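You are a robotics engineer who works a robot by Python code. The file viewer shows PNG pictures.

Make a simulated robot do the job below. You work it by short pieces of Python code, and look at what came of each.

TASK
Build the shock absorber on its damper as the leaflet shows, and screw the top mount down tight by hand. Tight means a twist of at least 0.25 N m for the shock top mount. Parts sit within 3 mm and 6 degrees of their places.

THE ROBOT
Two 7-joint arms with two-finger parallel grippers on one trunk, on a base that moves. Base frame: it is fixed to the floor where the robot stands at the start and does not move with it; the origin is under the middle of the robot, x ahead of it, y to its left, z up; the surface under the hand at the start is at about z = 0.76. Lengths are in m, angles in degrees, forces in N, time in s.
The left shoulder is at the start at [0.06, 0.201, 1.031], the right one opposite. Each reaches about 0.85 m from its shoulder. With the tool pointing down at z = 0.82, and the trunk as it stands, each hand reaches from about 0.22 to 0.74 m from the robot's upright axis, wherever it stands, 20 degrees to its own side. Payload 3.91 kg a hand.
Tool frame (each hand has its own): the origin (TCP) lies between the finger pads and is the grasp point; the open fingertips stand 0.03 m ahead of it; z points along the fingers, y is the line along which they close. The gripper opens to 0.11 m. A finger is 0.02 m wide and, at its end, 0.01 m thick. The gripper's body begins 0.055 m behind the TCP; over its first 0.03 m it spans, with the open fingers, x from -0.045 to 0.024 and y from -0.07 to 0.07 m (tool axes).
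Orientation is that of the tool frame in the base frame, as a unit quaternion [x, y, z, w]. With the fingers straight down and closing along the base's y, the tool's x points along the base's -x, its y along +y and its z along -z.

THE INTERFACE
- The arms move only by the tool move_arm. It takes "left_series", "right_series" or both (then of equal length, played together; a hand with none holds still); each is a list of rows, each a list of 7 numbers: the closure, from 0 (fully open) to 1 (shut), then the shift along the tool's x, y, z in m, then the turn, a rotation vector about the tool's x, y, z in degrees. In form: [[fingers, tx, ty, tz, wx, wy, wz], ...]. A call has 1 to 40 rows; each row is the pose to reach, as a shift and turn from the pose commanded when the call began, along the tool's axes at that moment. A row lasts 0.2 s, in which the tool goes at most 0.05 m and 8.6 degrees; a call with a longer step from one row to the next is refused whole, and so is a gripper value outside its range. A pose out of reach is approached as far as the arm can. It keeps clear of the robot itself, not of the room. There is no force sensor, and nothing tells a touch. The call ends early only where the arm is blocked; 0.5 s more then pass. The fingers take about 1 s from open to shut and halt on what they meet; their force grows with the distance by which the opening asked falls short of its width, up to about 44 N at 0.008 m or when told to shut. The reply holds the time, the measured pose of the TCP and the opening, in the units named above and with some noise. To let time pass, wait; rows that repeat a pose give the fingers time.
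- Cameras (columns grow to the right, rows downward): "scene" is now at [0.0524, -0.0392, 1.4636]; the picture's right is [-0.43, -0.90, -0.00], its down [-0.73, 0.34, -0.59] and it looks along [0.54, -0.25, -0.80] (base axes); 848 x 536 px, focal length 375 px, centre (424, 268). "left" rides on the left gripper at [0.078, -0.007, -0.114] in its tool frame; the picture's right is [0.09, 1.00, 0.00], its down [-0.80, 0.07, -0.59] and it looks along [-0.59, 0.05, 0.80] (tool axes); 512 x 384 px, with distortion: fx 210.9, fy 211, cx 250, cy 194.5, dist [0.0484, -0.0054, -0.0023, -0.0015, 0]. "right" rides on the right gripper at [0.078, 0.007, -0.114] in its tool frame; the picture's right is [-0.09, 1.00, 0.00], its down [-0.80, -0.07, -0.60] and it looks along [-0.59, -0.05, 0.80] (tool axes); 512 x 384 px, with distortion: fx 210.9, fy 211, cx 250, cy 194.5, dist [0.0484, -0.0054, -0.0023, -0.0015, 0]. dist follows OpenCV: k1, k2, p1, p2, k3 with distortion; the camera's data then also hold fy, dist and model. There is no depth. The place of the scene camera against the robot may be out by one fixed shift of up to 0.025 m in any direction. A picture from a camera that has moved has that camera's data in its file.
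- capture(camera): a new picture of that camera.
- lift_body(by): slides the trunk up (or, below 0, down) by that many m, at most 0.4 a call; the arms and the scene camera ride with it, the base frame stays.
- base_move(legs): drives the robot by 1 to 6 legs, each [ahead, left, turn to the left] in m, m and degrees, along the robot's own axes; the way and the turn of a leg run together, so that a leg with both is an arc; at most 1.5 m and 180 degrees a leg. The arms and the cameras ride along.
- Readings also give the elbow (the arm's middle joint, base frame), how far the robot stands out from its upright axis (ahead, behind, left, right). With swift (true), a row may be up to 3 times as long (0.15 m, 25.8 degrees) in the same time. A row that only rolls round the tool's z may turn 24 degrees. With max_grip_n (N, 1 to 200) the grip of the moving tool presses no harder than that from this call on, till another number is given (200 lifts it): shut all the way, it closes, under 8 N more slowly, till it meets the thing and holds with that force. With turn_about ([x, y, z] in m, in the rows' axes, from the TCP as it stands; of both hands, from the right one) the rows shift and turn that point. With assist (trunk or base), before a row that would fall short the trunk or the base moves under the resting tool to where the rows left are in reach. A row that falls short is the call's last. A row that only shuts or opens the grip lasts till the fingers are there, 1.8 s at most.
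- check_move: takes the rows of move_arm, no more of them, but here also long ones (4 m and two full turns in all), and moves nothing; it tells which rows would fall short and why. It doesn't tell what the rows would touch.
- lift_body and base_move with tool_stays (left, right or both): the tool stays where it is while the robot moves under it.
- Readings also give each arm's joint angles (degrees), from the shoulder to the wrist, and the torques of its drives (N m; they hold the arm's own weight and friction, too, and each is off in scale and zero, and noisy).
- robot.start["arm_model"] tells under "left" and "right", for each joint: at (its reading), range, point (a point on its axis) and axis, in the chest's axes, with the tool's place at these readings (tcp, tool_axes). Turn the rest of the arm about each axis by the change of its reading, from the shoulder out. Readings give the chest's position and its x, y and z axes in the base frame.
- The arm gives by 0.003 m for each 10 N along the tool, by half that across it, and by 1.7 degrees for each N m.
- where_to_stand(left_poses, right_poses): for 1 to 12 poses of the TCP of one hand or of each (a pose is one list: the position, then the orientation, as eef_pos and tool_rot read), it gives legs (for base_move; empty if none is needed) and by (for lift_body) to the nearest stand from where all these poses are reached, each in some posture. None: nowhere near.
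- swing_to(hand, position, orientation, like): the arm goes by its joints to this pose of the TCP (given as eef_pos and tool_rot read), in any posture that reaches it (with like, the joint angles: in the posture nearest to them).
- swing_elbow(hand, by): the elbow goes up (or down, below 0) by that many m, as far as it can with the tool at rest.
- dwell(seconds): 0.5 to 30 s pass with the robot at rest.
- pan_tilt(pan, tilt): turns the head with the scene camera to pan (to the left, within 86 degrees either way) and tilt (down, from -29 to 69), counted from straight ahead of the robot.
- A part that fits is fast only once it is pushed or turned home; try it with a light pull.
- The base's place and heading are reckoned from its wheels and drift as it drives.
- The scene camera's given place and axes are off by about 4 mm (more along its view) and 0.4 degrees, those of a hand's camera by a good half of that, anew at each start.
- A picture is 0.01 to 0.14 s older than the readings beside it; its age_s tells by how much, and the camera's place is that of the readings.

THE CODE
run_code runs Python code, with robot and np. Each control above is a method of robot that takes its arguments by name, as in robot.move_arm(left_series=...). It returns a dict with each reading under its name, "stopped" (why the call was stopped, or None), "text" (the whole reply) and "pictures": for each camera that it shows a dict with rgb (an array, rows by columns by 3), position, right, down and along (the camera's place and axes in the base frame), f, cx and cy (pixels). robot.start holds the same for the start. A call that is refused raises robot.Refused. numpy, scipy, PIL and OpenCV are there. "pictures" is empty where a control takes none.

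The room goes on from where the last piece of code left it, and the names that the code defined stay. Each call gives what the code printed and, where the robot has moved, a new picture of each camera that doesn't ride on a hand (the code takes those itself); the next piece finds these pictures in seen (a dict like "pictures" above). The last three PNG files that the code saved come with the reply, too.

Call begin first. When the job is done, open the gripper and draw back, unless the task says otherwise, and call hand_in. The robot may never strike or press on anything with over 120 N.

Request:
begin()

```text
The code runs in /workdir/runs/start0.
time_s: 0.0
left_eef_pos: [0.3773, 0.0288, 1.1793]
left_tool_rot: [0.001, 1.0, 0.001, -0.001]
left_gripper_width: 0.1099
left_joint angles: [-41.0, 19.8, 1.3, 78.4, -15.2, 95.4, 42.6]
left_joint torques: [-2.44, -8.38, 1.48, -5.52, -0.07, 0.06, 0.04]
left_elbow: [0.1473, 0.2397, 1.354]
right_eef_pos: [0.3326, -0.3923, 1.1878]
right_tool_rot: [0.001, 1.0, 0.0, -0.001]
right_gripper_width: 0.1102
right_joint angles: [16.5, -4.8, 4.5, 82.0, -19.4, 98.0, -15.5]
right_joint torques: [-0.91, -6.06, 1.24, -5.75, -0.02, 0.05, 0.09]
right_elbow: [0.0316, -0.3088, 1.3489]
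trunk travel left (down, up): [-0.475, 0.115]
robot x, y, heading: [0.0016, -0.0002, -0.2]
stands out: [0.429, 0.287, 0.315, 0.463]
chest position: [0.0027, -0.0013, 1.03]
chest axes: [[1.0, 0.0, -0.0011], [0.0, 1.0, 0.0007], [0.0011, -0.0007, 1.0]]
head pan, tilt: [-25.3, 53.5]
at 0 s; pictures: scene
```

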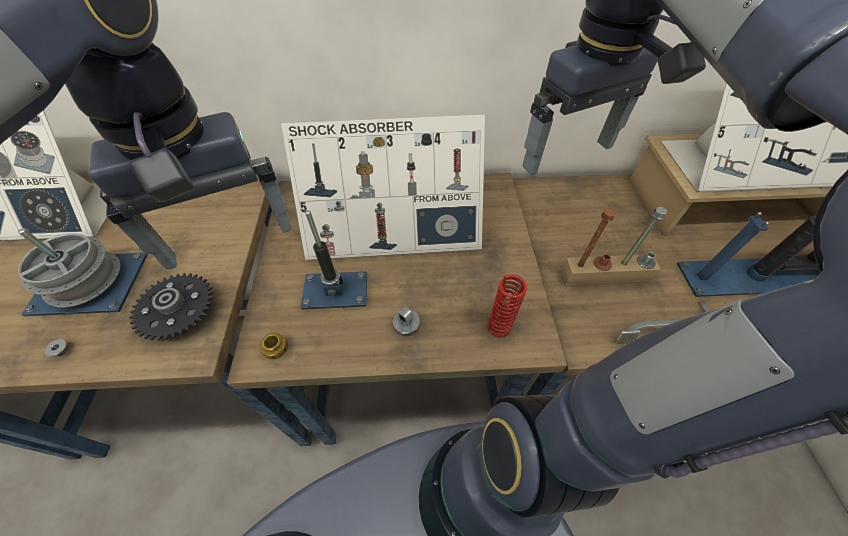

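```python
from PIL import Image
import cv2, json
def save(img,name,box=None,s=1):
    im=Image.fromarray(img)
    if box: im=im.crop(box)
    if s!=1: im=im.resize((int(im.width*s),int(im.height*s)),Image.LANCZOS)
    im.save(name)
print(robot.start.keys())
p=robot.start['pictures']['scene']
print({k:v for k,v in p.items() if k!='rgb'})
save(p['rgb'],'a.png',(270,105,500,270),5)
l=robot.capture(camera='left'); r=robot.capture(camera='right')
print(l['text'])
save(np.hstack([l['pictures']['left']['rgb'],r['pictures']['right']['rgb']]),'b.png',None,1.5)
save(p['rgb'],'c.png',(230,190,570,390),4)
print(robot.start['arm_model'])
```

```text
dict_keys(['stopped', 'text', 'time_s', 'left_eef_pos', 'left_tool_rot', 'left_gripper_width', 'left_joint angles', 'left_joint torques', 'left_elbow', 'right_eef_pos', 'right_tool_rot', 'right_gripper_width', 'right_joint angles', 'right_joint torques', 'right_elbow', 'trunk travel left (down, up)', 'robot x, y, heading', 'stands out', 'chest position', 'chest axes', 'head pan, tilt', 'pictures', 'arm_model'])
{'position': array([ 0.0524, -0.0392,  1.4636]), 'right': array([-4.276e-01, -9.040e-01, -2.000e-04]), 'down': array([-0.7275,  0.3442, -0.5935]), 'along': array([ 0.5366, -0.2536, -0.8048]), 'f': 375.0, 'cx': 424.0, 'cy': 268.0, 'age_s': 0.133}
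taken
{'left': {'at': [-40.99, 19.8, 1.27, 78.39, -15.2, 95.42, 42.61], 'range': [[-129.0, 129.0], [-84.0, 118.0], [-147.0, 147.0], [2.0, 152.0], [-164.0, 164.0], [-115.0, 115.0], [-172.0, 172.0]], 'point': [[0.059, 0.1469, -0.151], [0.0588, 0.2021, 0.0001], [0.0846, 0.2138, 0.0975], [0.1449, 0.2409, 0.3247], [0.218, 0.1736, 0.3343], [0.3735, 0.0306, 0.3546], [0.3735, 0.0306, 0.2846]], 'axis': [[-0.0011, 0.3436, 0.9391], [0.6562, 0.7089, -0.2586], [-0.2546, -0.1146, -0.9602], [0.6718, 0.6933, -0.2609], [-0.7326, 0.6739, -0.0957], [0.677, 0.736, 0.0002], [-0.0011, 0.0008, 1.0]], 'slides': [False, False, False, False, False, False, False], 'tcp': [0.3737, 0.0305, 0.1496], 'tool_axes': [[-1.0, 0.0, -0.0011], [0.0, 1.0, -0.0008], [0.0011, -0.0008, -1.0]]}, 'right': {'at': [16.54, -4.8, 4.54, 82.0, -19.4, 97.98, -15.53], 'range': [[-129.0, 129.0], [-84.0, 118.0], [-147.0, 147.0], [2.0, 152.0], [-164.0, 164.0], [-115.0, 115.0], [-172.0, 172.0]], 'point': [[0.059, -0.1456, -0.1508], [0.0588, -0.2007, 0.0004], [0.0506, -0.233, 0.0962], [0.0313, -0.3084, 0.3196], [0.1266, -0.3348, 0.3336], [0.329, -0.3911, 0.3633], [0.3291, -0.3911, 0.2933]], 'axis': [[0.0011, 0.3422, -0.9396], [0.2843, 0.9007, 0.3284], [-0.0813, -0.3186, 0.9444], [0.2078, 0.9213, 0.3287], [0.954, -0.2651, 0.14], [0.2678, 0.9635, -0.0002], [0.0011, -0.0005, -1.0]], 'slides': [False, False, False, False, False, False, False], 'tcp': [0.3292, -0.3912, 0.1583], 'tool_axes': [[-1.0, 0.0001, -0.0011], [0.0001, 1.0, -0.0005], [0.0011, -0.0005, -1.0]]}}
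at 0 s; pictures: a.png, b.png, c.png
```

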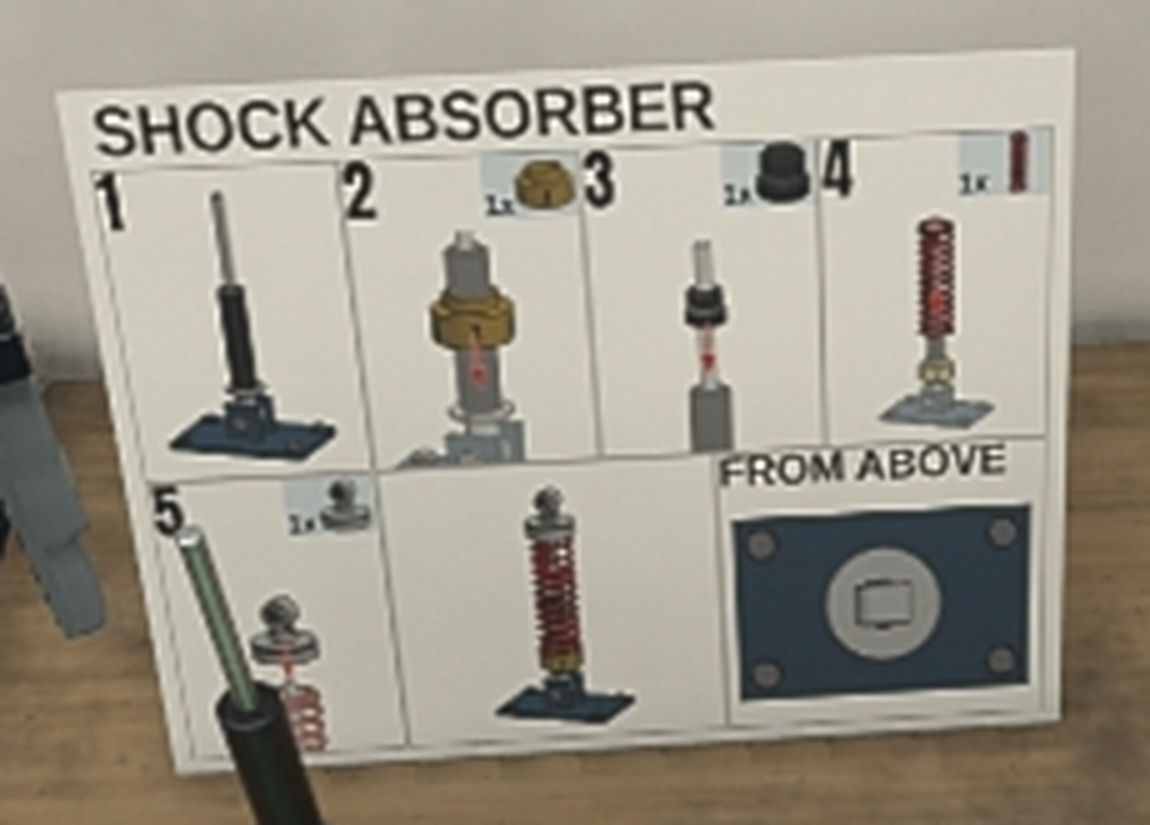

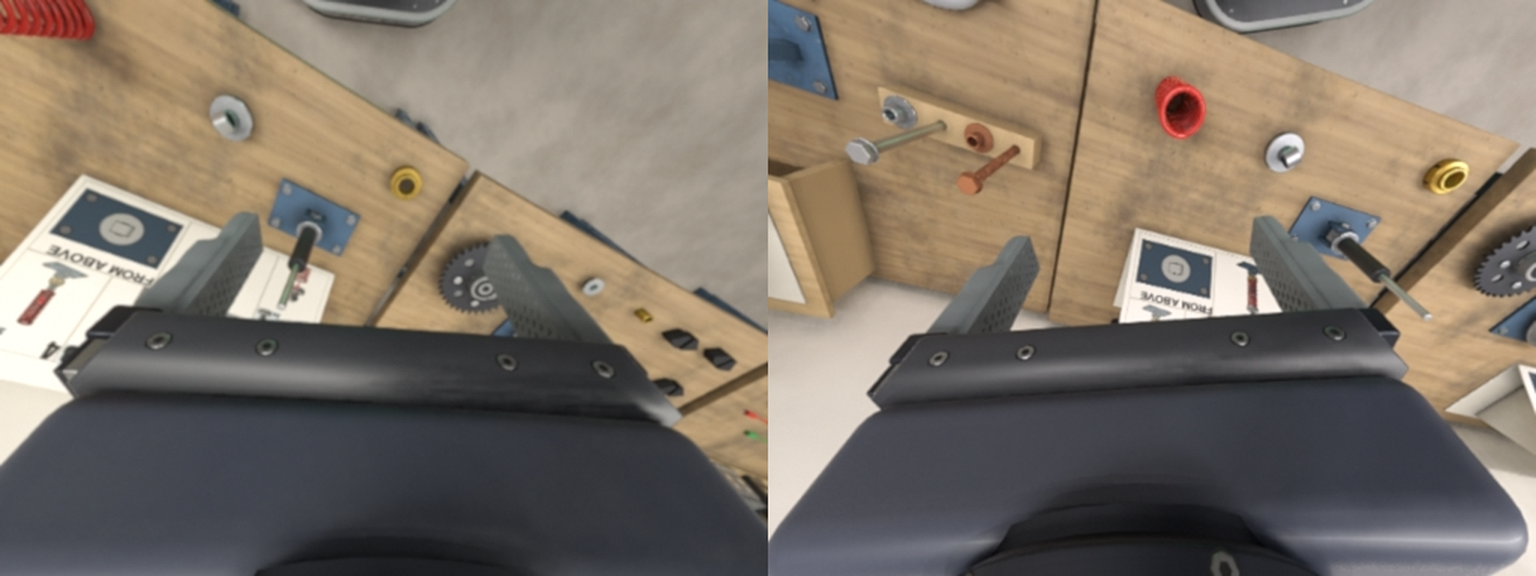

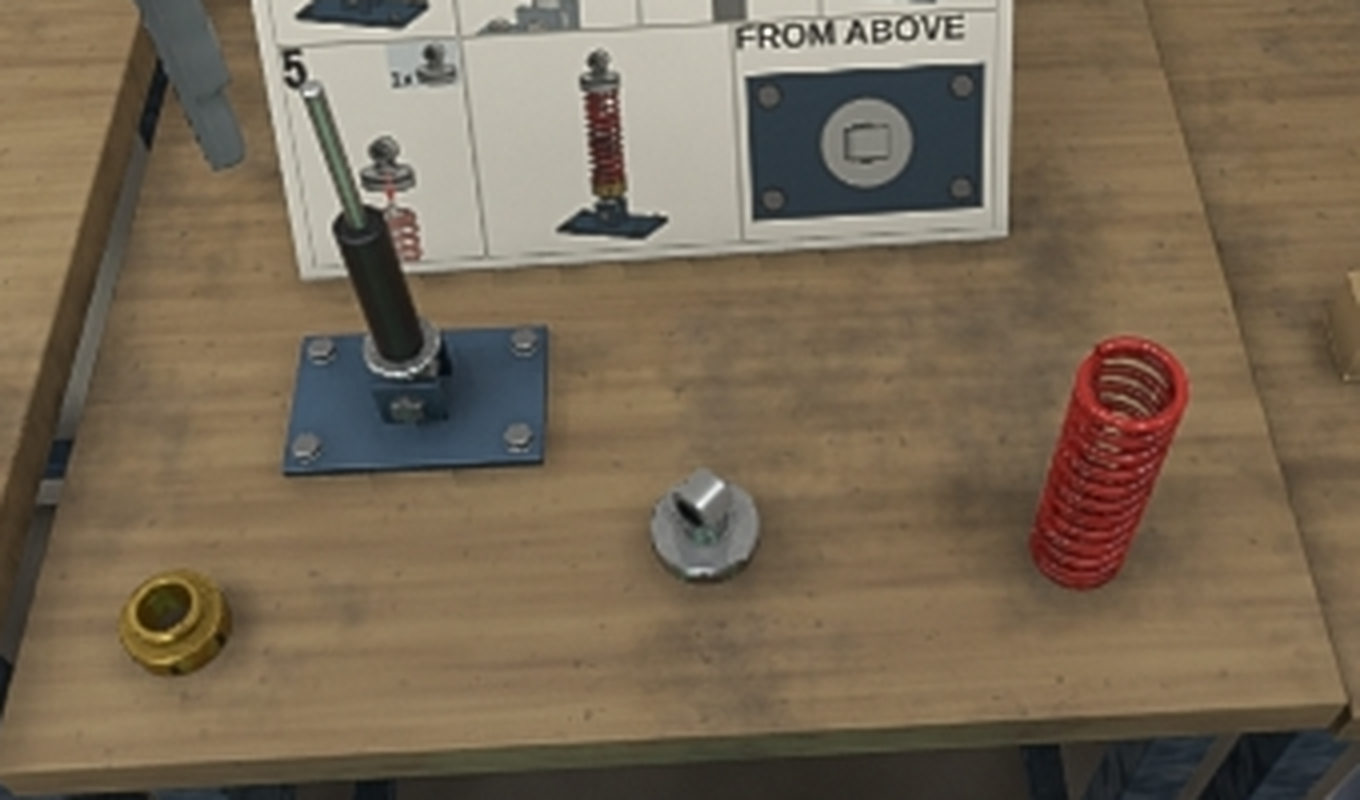

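```python
from scipy.spatial.transform import Rotation as Rot
np.set_printoptions(precision=4,suppress=True)
def ray(p,u,v):
    if 'dist' in p and p['dist'] is not None:
        K=np.array([[p['f'],0,p['cx']],[0,p.get('fy',p['f']),p['cy']],[0,0,1]])
        x,y=cv2.undistortPoints(np.array([[[u,v]]],float),K,np.array(p['dist'],float))[0,0]
    else:
        x,y=(u-p['cx'])/p['f'],(v-p['cy'])/p['f']
    d=x*np.array(p['right'])+y*np.array(p['down'])+np.array(p['along'])
    return np.array(p['position'],float),d/np.linalg.norm(d)
def onz(p,u,v,z):
    o,d=ray(p,u,v); return o+d*(z-o[2])/d[2]
def proj(p,X):
    X=np.atleast_2d(X)-np.array(p['position'])
    c=np.stack([X@np.array(p['right']),X@np.array(p['down']),X@np.array(p['along'])],1)
    K=np.array([[p['f'],0,p['cx']],[0,p.get('fy',p['f']),p['cy']],[0,0,1]])
    d=np.array(p['dist'],float) if 'dist' in p else np.zeros(5)
    return cv2.projectPoints(c,np.zeros(3),np.zeros(3),K,d)[0][:,0]
def tri(obs):
    A=np.zeros((3,3));b=np.zeros(3);R=[]
    for p,u,v in obs:
        o,d=ray(p,u,v);M=np.eye(3)-np.outer(d,d);A+=M;b+=M@o;R.append((o,M))
    X=np.linalg.solve(A,b)
    return X,[np.linalg.norm(M@(X-o)) for o,M in R]
S0=p; L0=l['pictures']['left']; R0=r['pictures']['right']
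print({k:v for k,v in L0.items() if k!='rgb'})
for n,uv in dict(seat=(273.5,348),mount=(406,323),spring=(500.5,327),base=(334,290),edgeL=(229,383),edgeR=(566,365),backR=(512,174),leafL=(305,259),leafR=(482,249)).items():
    print(n,onz(S0,*uv,0.76))
print('rodtop',tri([(S0,308,212.5),(R0,(1428-768)/1.5,316/1.5),(L0,283/1.5,305/1.5)]))
print('springtop',tri([(S0,513,286),(R0,(1183-768)/1.5,115/1.5)]))
print('seat',tri([(S0,271.5,342),(R0,(1451-768)/1.5,178/1.5),(L0,407/1.5,185/1.5)]))
save(R0['rgb'],'a.png',(230,20,330,120),8)
save(S0['rgb'],'b.png',None,2)
```

```text
{'position': array([0.299 , 0.0204, 1.2925]), 'right': array([-0.0882,  0.9961,  0.0017]), 'down': array([0.801 , 0.0699, 0.5945]), 'along': array([ 0.5921,  0.0539, -0.8041]), 'f': 210.9, 'cx': 250.0, 'cy': 194.5, 'fy': 211.0, 'dist': array([ 0.0484, -0.0054, -0.0023, -0.0015,  0.    ]), 'model': 'radial', 'age_s': 0.109}
seat [0.4702 0.0988 0.76  ]
mount [ 0.4078 -0.1652  0.76  ]
spring [ 0.3147 -0.3399  0.76  ]
base [ 0.5523 -0.053   0.76  ]
edgeL [0.4345 0.1904 0.76  ]
edgeR [ 0.1893 -0.4113  0.76  ]
backR [ 0.7158 -0.6312  0.76  ]
leafL [ 0.6663 -0.0169  0.76  ]
leafR [ 0.5131 -0.4123  0.76  ]
rodtop (array([ 0.545 , -0.0615,  1.0022]), [np.float64(0.007979338282123756), np.float64(0.0031038469901500617), np.float64(0.005443456935958748)])
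springtop (array([ 0.3168, -0.3446,  0.9034]), [np.float64(0.004897530380207156), np.float64(0.004897530380207217)])
seat (array([0.4661, 0.0904, 0.776 ]), [np.float64(0.009390424721988318), np.float64(0.004581547931447162), np.float64(0.005188962756150541)])
at 0 s; pictures: a.png, b.png
```

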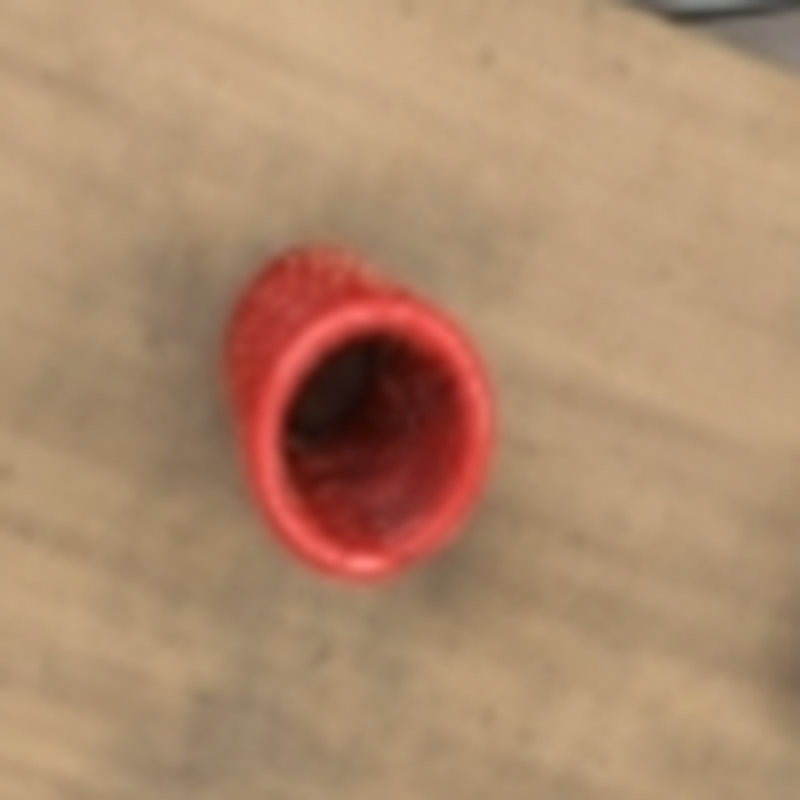

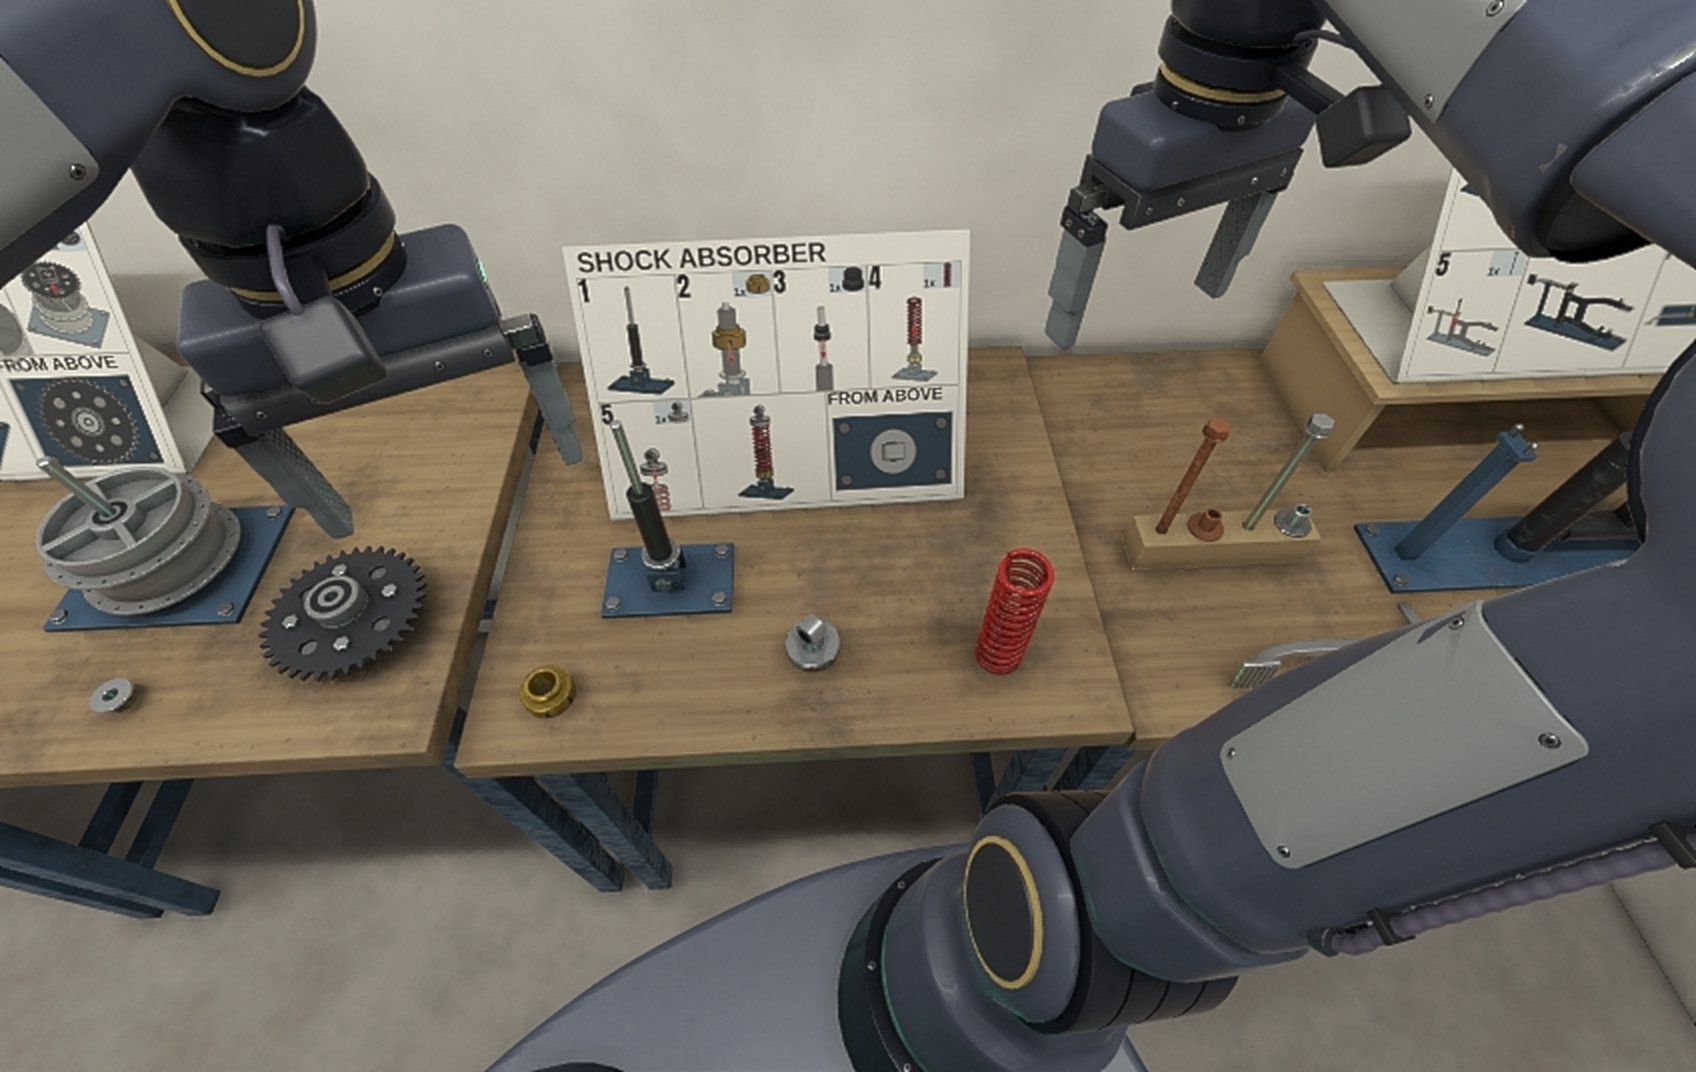

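```python
ims=[]
for pan,tilt in [(35,45),(75,35),(-75,40)]:
    o=robot.pan_tilt(pan=pan,tilt=tilt)
    c=robot.capture(camera='scene')['pictures']['scene']; ims.append(c)
for i,c in enumerate(ims): save(c['rgb'],f'p{i}.png',None,1.8)
print(o['text'])
```

```text
time_s: 5.9
left_eef_pos: [0.3774, 0.0288, 1.1794]
left_tool_rot: [0.001, 1.0, 0.002, -0.001]
left_gripper_width: 0.1099
left_joint angles: [-41.0, 19.9, 1.3, 78.3, -15.2, 95.5, 42.6]
left_joint torques: [-2.45, -8.48, 1.49, -5.57, -0.07, 0.06, 0.03]
left_elbow: [0.1447, 0.2405, 1.354]
right_eef_pos: [0.3328, -0.3924, 1.188]
right_tool_rot: [0.001, 1.0, 0.0, -0.001]
right_gripper_width: 0.1102
right_joint angles: [16.5, -4.7, 4.5, 81.9, -19.4, 98.1, -15.5]
right_joint torques: [-0.95, -6.05, 1.55, -6.03, -0.03, 0.05, 0.09]
right_elbow: [0.0316, -0.3088, 1.3489]
trunk travel left (down, up): [-0.475, 0.115]
robot x, y, heading: [0.0016, -0.0002, -0.2]
stands out: [0.43, 0.287, 0.315, 0.463]
chest position: [0.0027, -0.0014, 1.03]
chest axes: [[1.0, 0.0, -0.0011], [0.0, 1.0, 0.0007], [0.0011, -0.0007, 1.0]]
head pan, tilt: [-74.9, 40.1]
at 6 s; pictures: scene, p0.png, p1.png, p2.png
```

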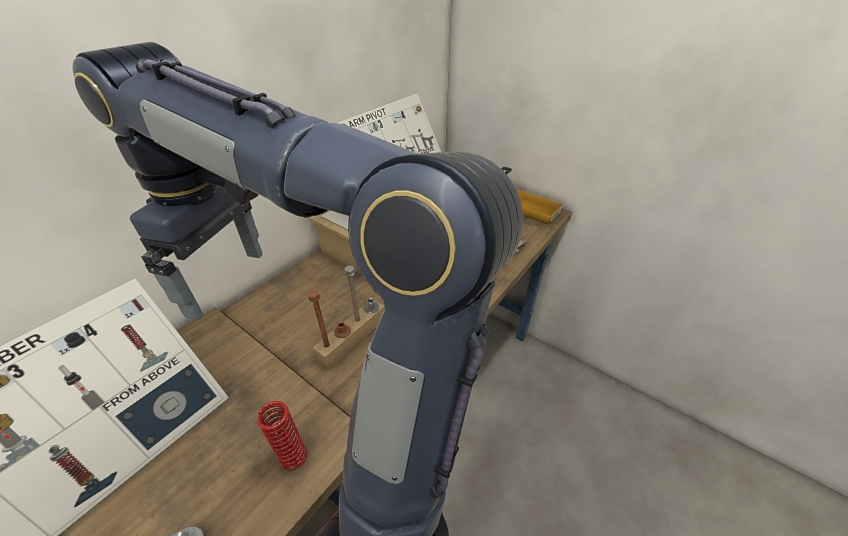

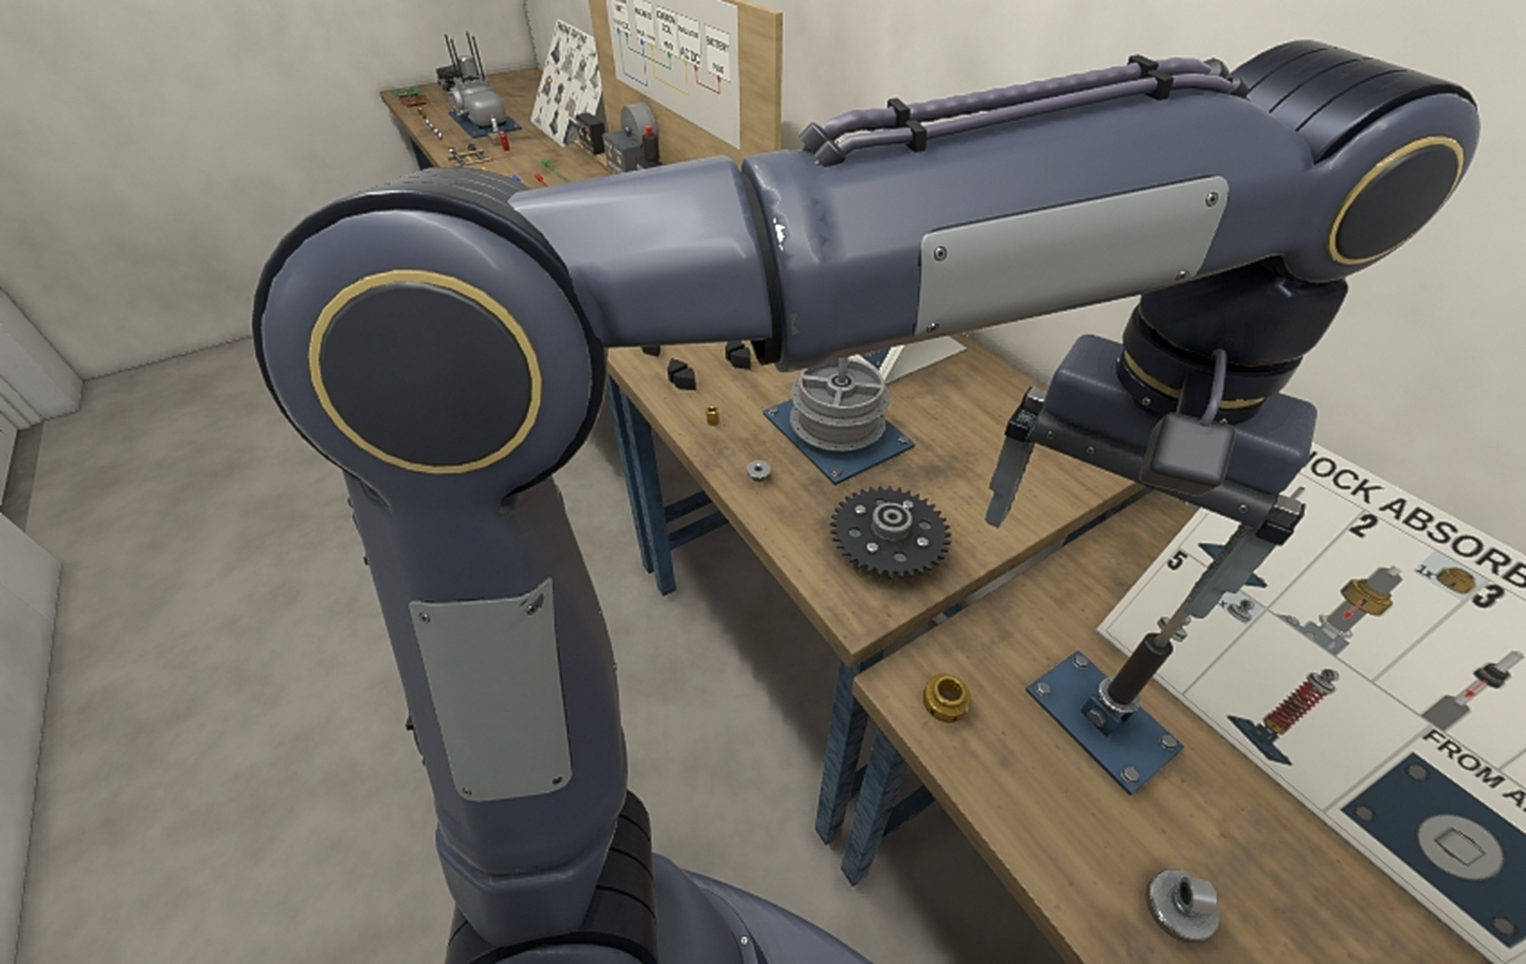

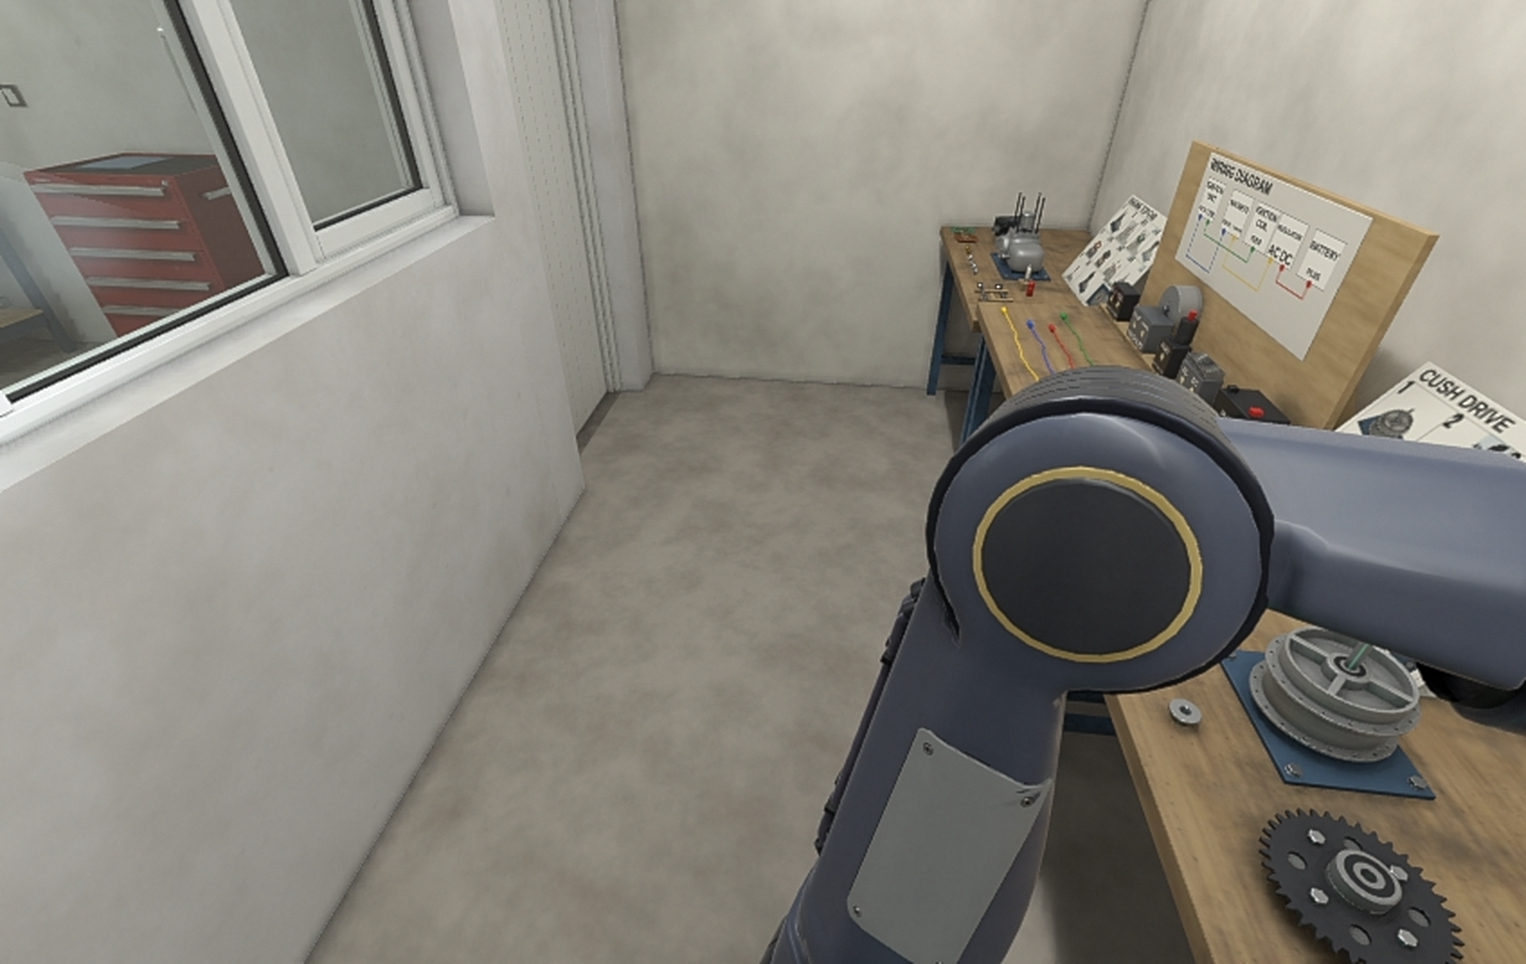

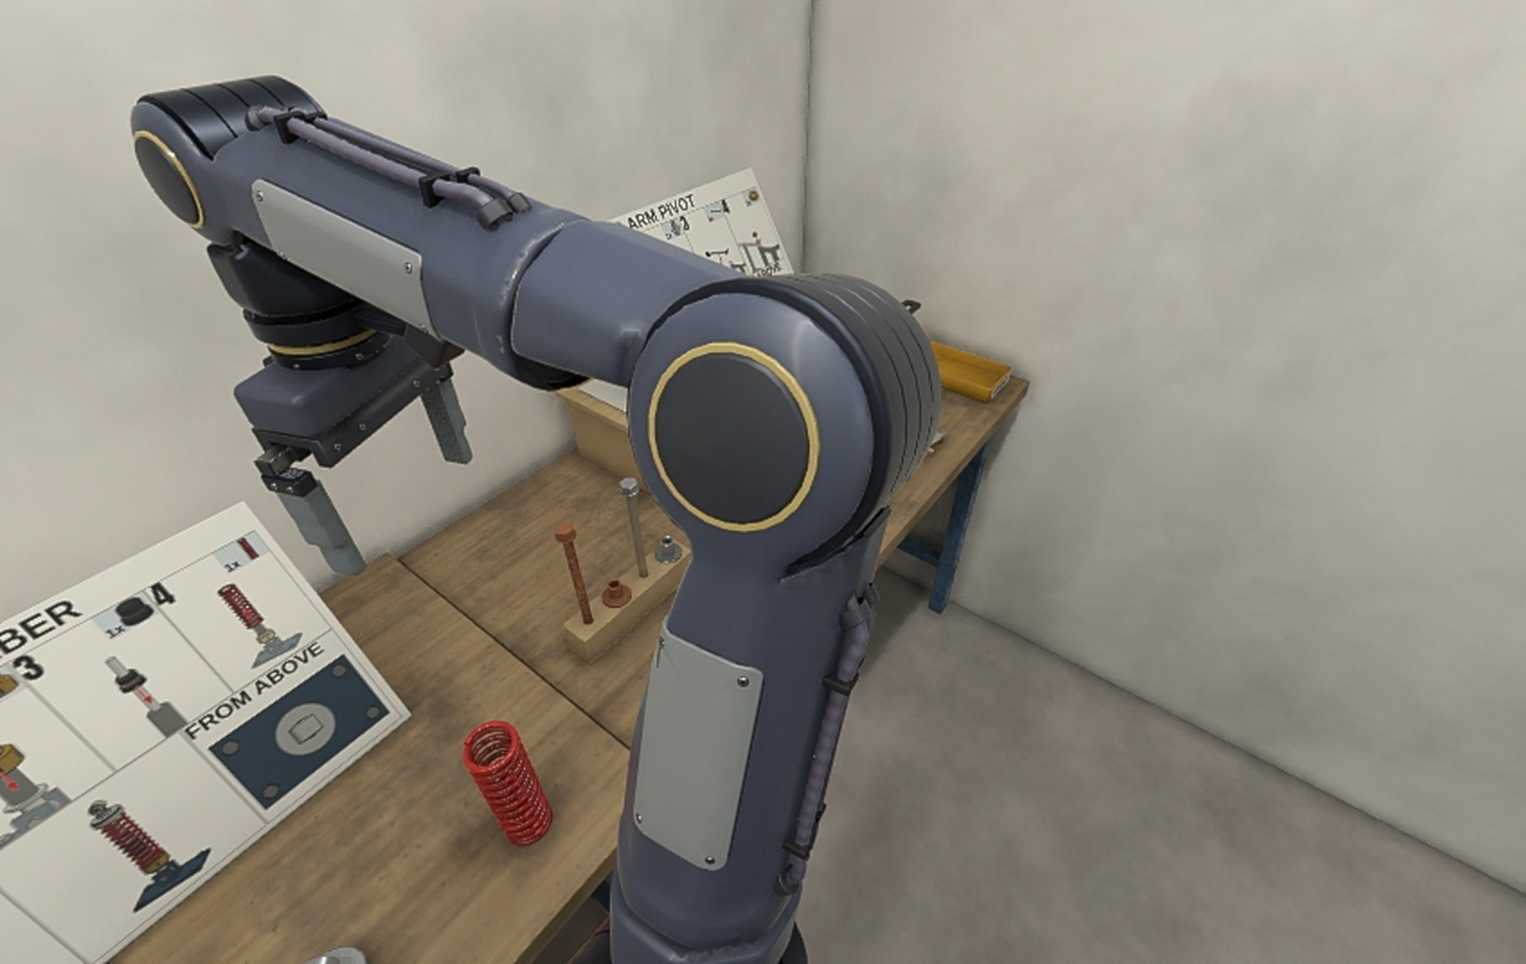

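```python
from scipy.spatial.transform import Slerp
ST={'o':o}
def upd(o):
    if 'left_eef_pos' in o: ST['o']=o
    return o
def pose(h):
    o=ST['o']; return np.array(o[h+'_eef_pos'],float),Rot.from_quat(o[h+'_tool_rot'])
CMD={h:pose(h) for h in ('left','right')}
GR={'left':0.0,'right':0.0}
def sync(h): CMD[h]=pose(h)
def RT(yaw,tilt=0,roll=0):
    return Rot.from_euler('z',yaw,degrees=True)*Rot.from_euler('y',-tilt,degrees=True)*Rot.from_quat([0,1,0,0])*Rot.from_euler('z',roll,degrees=True)
def mkrows(h,P,R,g=None,step=0.03,ast=6,hold=0,frm=None):
    p0,R0_=frm or CMD[h]; g=GR[h] if g is None else g
    d=R0_.inv().apply(np.array(P,float)-p0); w=(R0_.inv()*R).as_rotvec(degrees=True)
    n=int(max(1,np.ceil(np.linalg.norm(d)/step-1e-9),np.ceil(np.linalg.norm(w)/ast-1e-9)))
    rows=[[float(g)]+[float(x) for x in d*(i/n)]+[float(x) for x in w*(i/n)] for i in range(1,n+1)]
    return rows+[rows[-1]]*hold
def status(h):
    o=ST['o'];p,R=pose(h);pc,Rc=CMD[h]
    print(h,'t',o['time_s'],'p',p,'err mm',np.round((p-pc)*1000,1),'rot err',np.round((R*Rc.inv()).as_rotvec(degrees=True),2),'w',o[h+'_gripper_width'],'q',o[h+'_joint angles'],'tq',o[h+'_joint torques'],'chest z',o['chest position'][2])
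def go(h,P=None,R=None,g=None,step=0.03,ast=6,hold=0,quiet=False,**kw):
    P=CMD[h][0] if P is None else np.array(P,float); R=CMD[h][1] if R is None else R
    rows=mkrows(h,P,R,g,step,ast,hold)
    if len(rows)>40:
        p0,Ra=CMD[h]; Rm=Ra*Rot.from_rotvec((Ra.inv()*R).as_rotvec()/2)
        o=go(h,(p0+P)/2,Rm,g,step,ast,0,True,**kw)
        if o['stopped']: return o
        return go(h,P,R,g,step,ast,hold,quiet,**kw)
    o=upd(robot.move_arm(**{h+'_series':rows},**kw))
    if g is not None: GR[h]=g
    CMD[h]=(P.copy(),R)
    if o['stopped']:
        print('STOPPED',o['stopped']); status(h); sync(h)
    elif not quiet: status(h)
    return o
def chk(h,P,R):
    rows=mkrows(h,P,R,None,0.045,8)
    return robot.check_move(**{h+'_series':rows[:40]})['text']
def cap(c):
    p=dict(robot.capture(camera=c)['pictures'][c])
    if c!='scene': p['tp'],p['tR']=pose(c); p['hand']=c
    return p
CAMP={'left':np.array([0.078,-0.007,-0.114]),'right':np.array([0.078,0.007,-0.114])}
upd(robot.pan_tilt(pan=-15,tilt=52))
R=RT(0,-15)
camt=np.array([0.316,-0.343,1.15])
P=camt-R.apply(CAMP['right']); print(P,chk('right',P,R))
o=go('right',P,R); print(o['text'][:50], o['pictures'].keys())
R1=cap('right'); save(R1['rgb'],'a.png',None,2.5)
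```

```text
[ 0.3618 -0.35    1.0197] every row is in reach
right t 10.0 p [ 0.3613 -0.349   1.0183] err mm [-0.5  1.  -1.4] rot err [ 0.34  0.06 -0.04] w 0.1102 q [15.5, 11.4, 4.2, 98.3, -22.9, 82.7, -3.2] tq [-2.85, -9.65, 1.65, -4.84, -0.02, 0.41, 0.13] chest z 1.03
time_s: 10.0
left_eef_pos: [0.3772, 0.0288, 1.1795 dict_keys([])
at 10 s; pictures: scene, a.png
```

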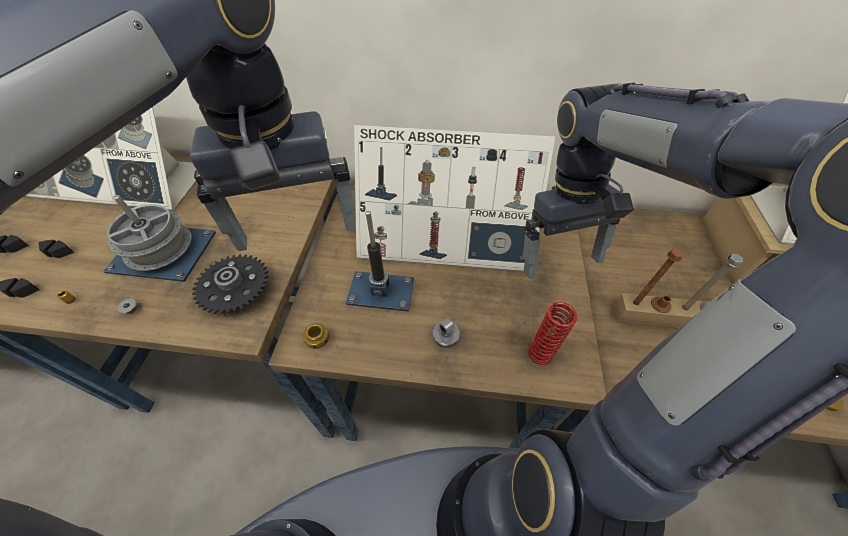

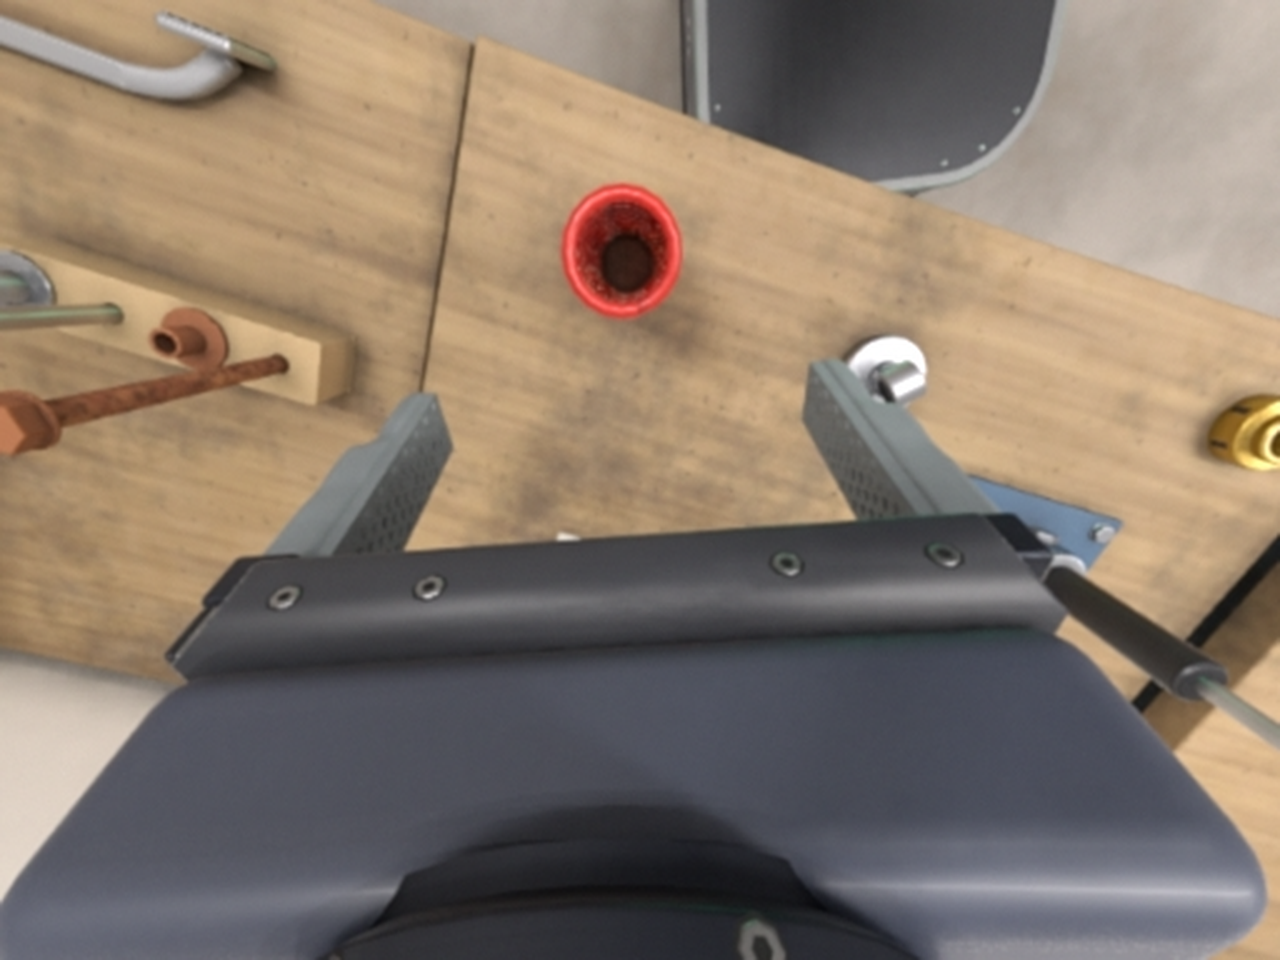

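```python
save(R1['rgb'],'a.png',(220,70,280,130),12)
o=go('right',[0.36,-0.40,1.15],RT(0,0))
P=np.array([0.58,-0.56,1.12]);R=RT(55,0)
print(chk('right',P,R))
o=go('right',P,R)
R2=cap('right'); save(R2['rgb'],'b.png',None,2.5)
```

```text
right t 12.0 p [ 0.3557 -0.3999  1.1483] err mm [-4.3  0.1 -1.7] rot err [-0.11  0.    0.11] w 0.1102 q [17.2, -1.3, 2.8, 85.2, -19.4, 90.7, -15.8] tq [-1.0, -7.46, 1.29, -5.76, 0.04, -0.02, 0.07] chest z 1.03
right hand would fall short: row 6, 7 (row 6: joint 4, 6 at its end (1 is at the shoulder); short by 0.01 m and 2.0 degrees; no clear posture reaches the last pose from here; it does with the base 0.2 m ahead and 0.0 to the left; it does with the tool turned by [-17.0, -25.0, 0.0] degrees about the base axes; with assist the robot looks for a place from which the rows are in reach)
right t 15.0 p [ 0.5339 -0.5287  1.128 ] err mm [-46.1  31.3   8. ] rot err [  0.15  -0.05 -10.69] w 0.1102 q [23.4, 49.6, 2.7, 5.6, -22.7, 115.1, -77.6] tq [-4.75, -18.15, -0.24, -5.12, -0.01, 0.06, 0.1] chest z 1.0317
at 15 s; pictures: scene, a.png, b.png
```

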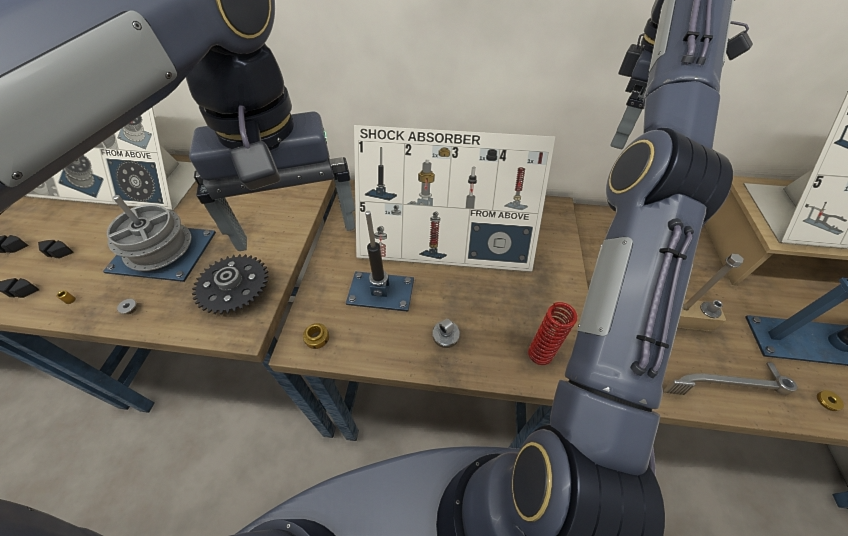

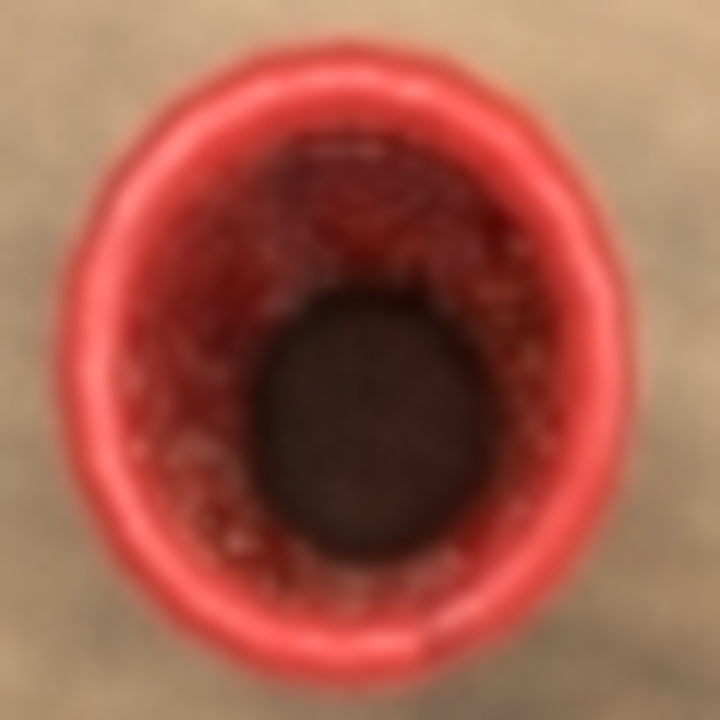

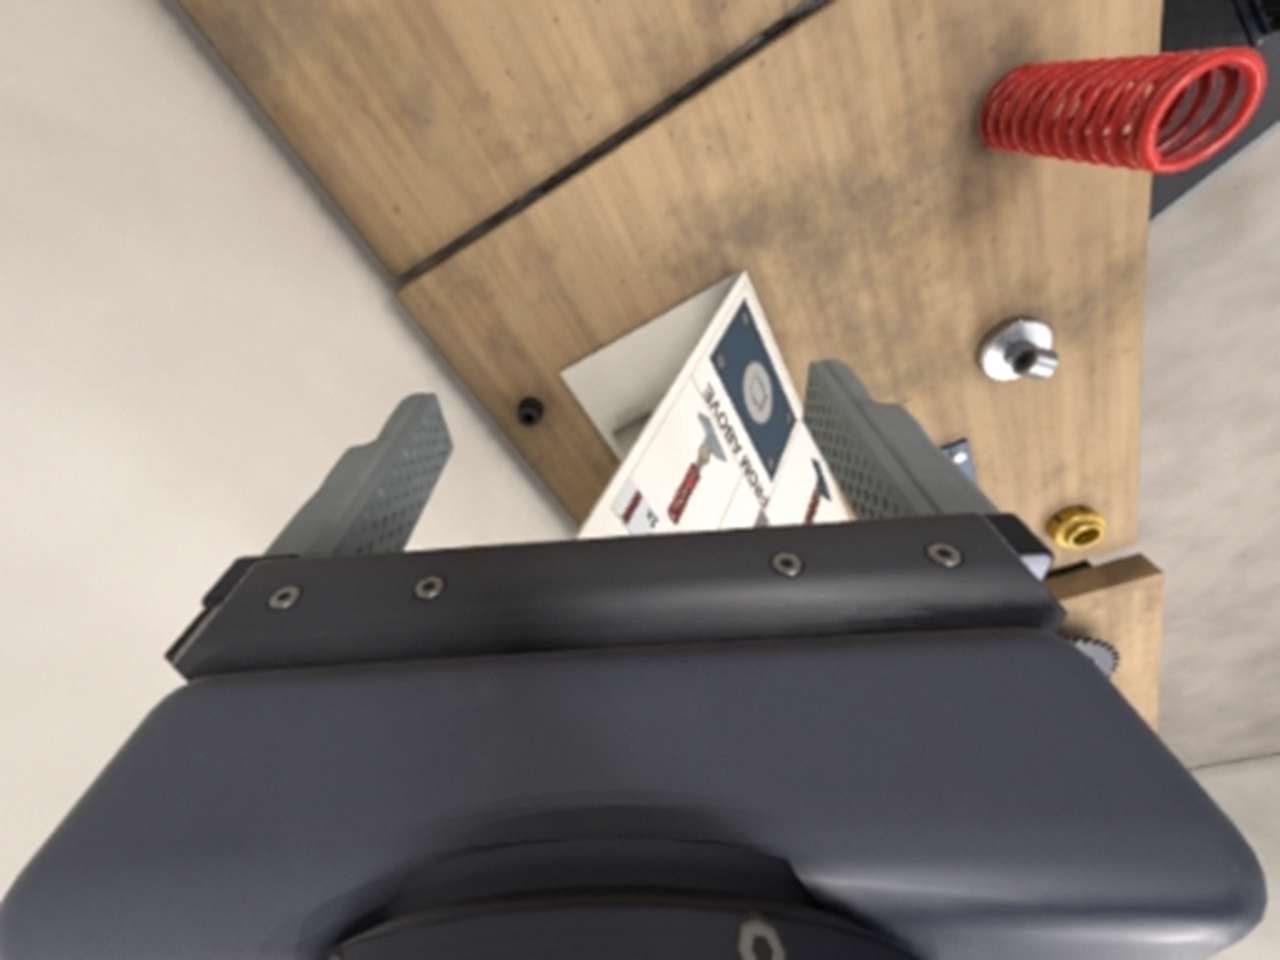

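```python
print(o['text'][:300], o['stopped'], o.keys())
sync('right')
for n,uv in dict(bump=(530,412),standback=(561,372),leafR=(745,271),corner=(398,293),backedge=(578,535),standb2=(620,458)).items():
    print(n,onz(R2,uv[0]/2.5-0.3,uv[1]/2.5-0.3,0.76 if n!='bump' else 0.77))
save(R2['rgb'],'a.png',(180,130,260,190),12)
```

```text
time_s: 15.0
left_eef_pos: [0.3773, 0.0285, 1.1795]
left_tool_rot: [0.001, 1.0, 0.002, -0.001]
left_gripper_width: 0.1099
left_joint angles: [-41.1, 19.7, 1.3, 78.5, -15.2, 95.5, 42.7]
left_joint torques: [-2.33, -8.4, 1.54, -5.61, -0.07, 0.03, 0.03]
left_elbow: [0.1448, 0.2414, 1.3553]
right_eef_po None dict_keys(['stopped', 'text', 'time_s', 'left_eef_pos', 'left_tool_rot', 'left_gripper_width', 'left_joint angles', 'left_joint torques', 'left_elbow', 'right_eef_pos', 'right_tool_rot', 'right_gripper_width', 'right_joint angles', 'right_joint torques', 'right_elbow', 'right hand out of reach, approached as far as the arm can', "right joints allow a turn about the tool's z of", 'trunk travel left (down, up)', 'robot x, y, heading', 'stands out', 'chest position', 'chest axes', 'head pan, tilt', 'pictures'])
bump [ 0.7328 -0.4893  0.77  ]
standback [ 0.6823 -0.4882  0.76  ]
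leafR [ 0.5054 -0.4184  0.76  ]
corner [ 0.713  -0.6405  0.76  ]
backedge [ 0.8429 -0.3501  0.76  ]
standb2 [ 0.7236 -0.381   0.76  ]
at 15 s; pictures: a.png
```

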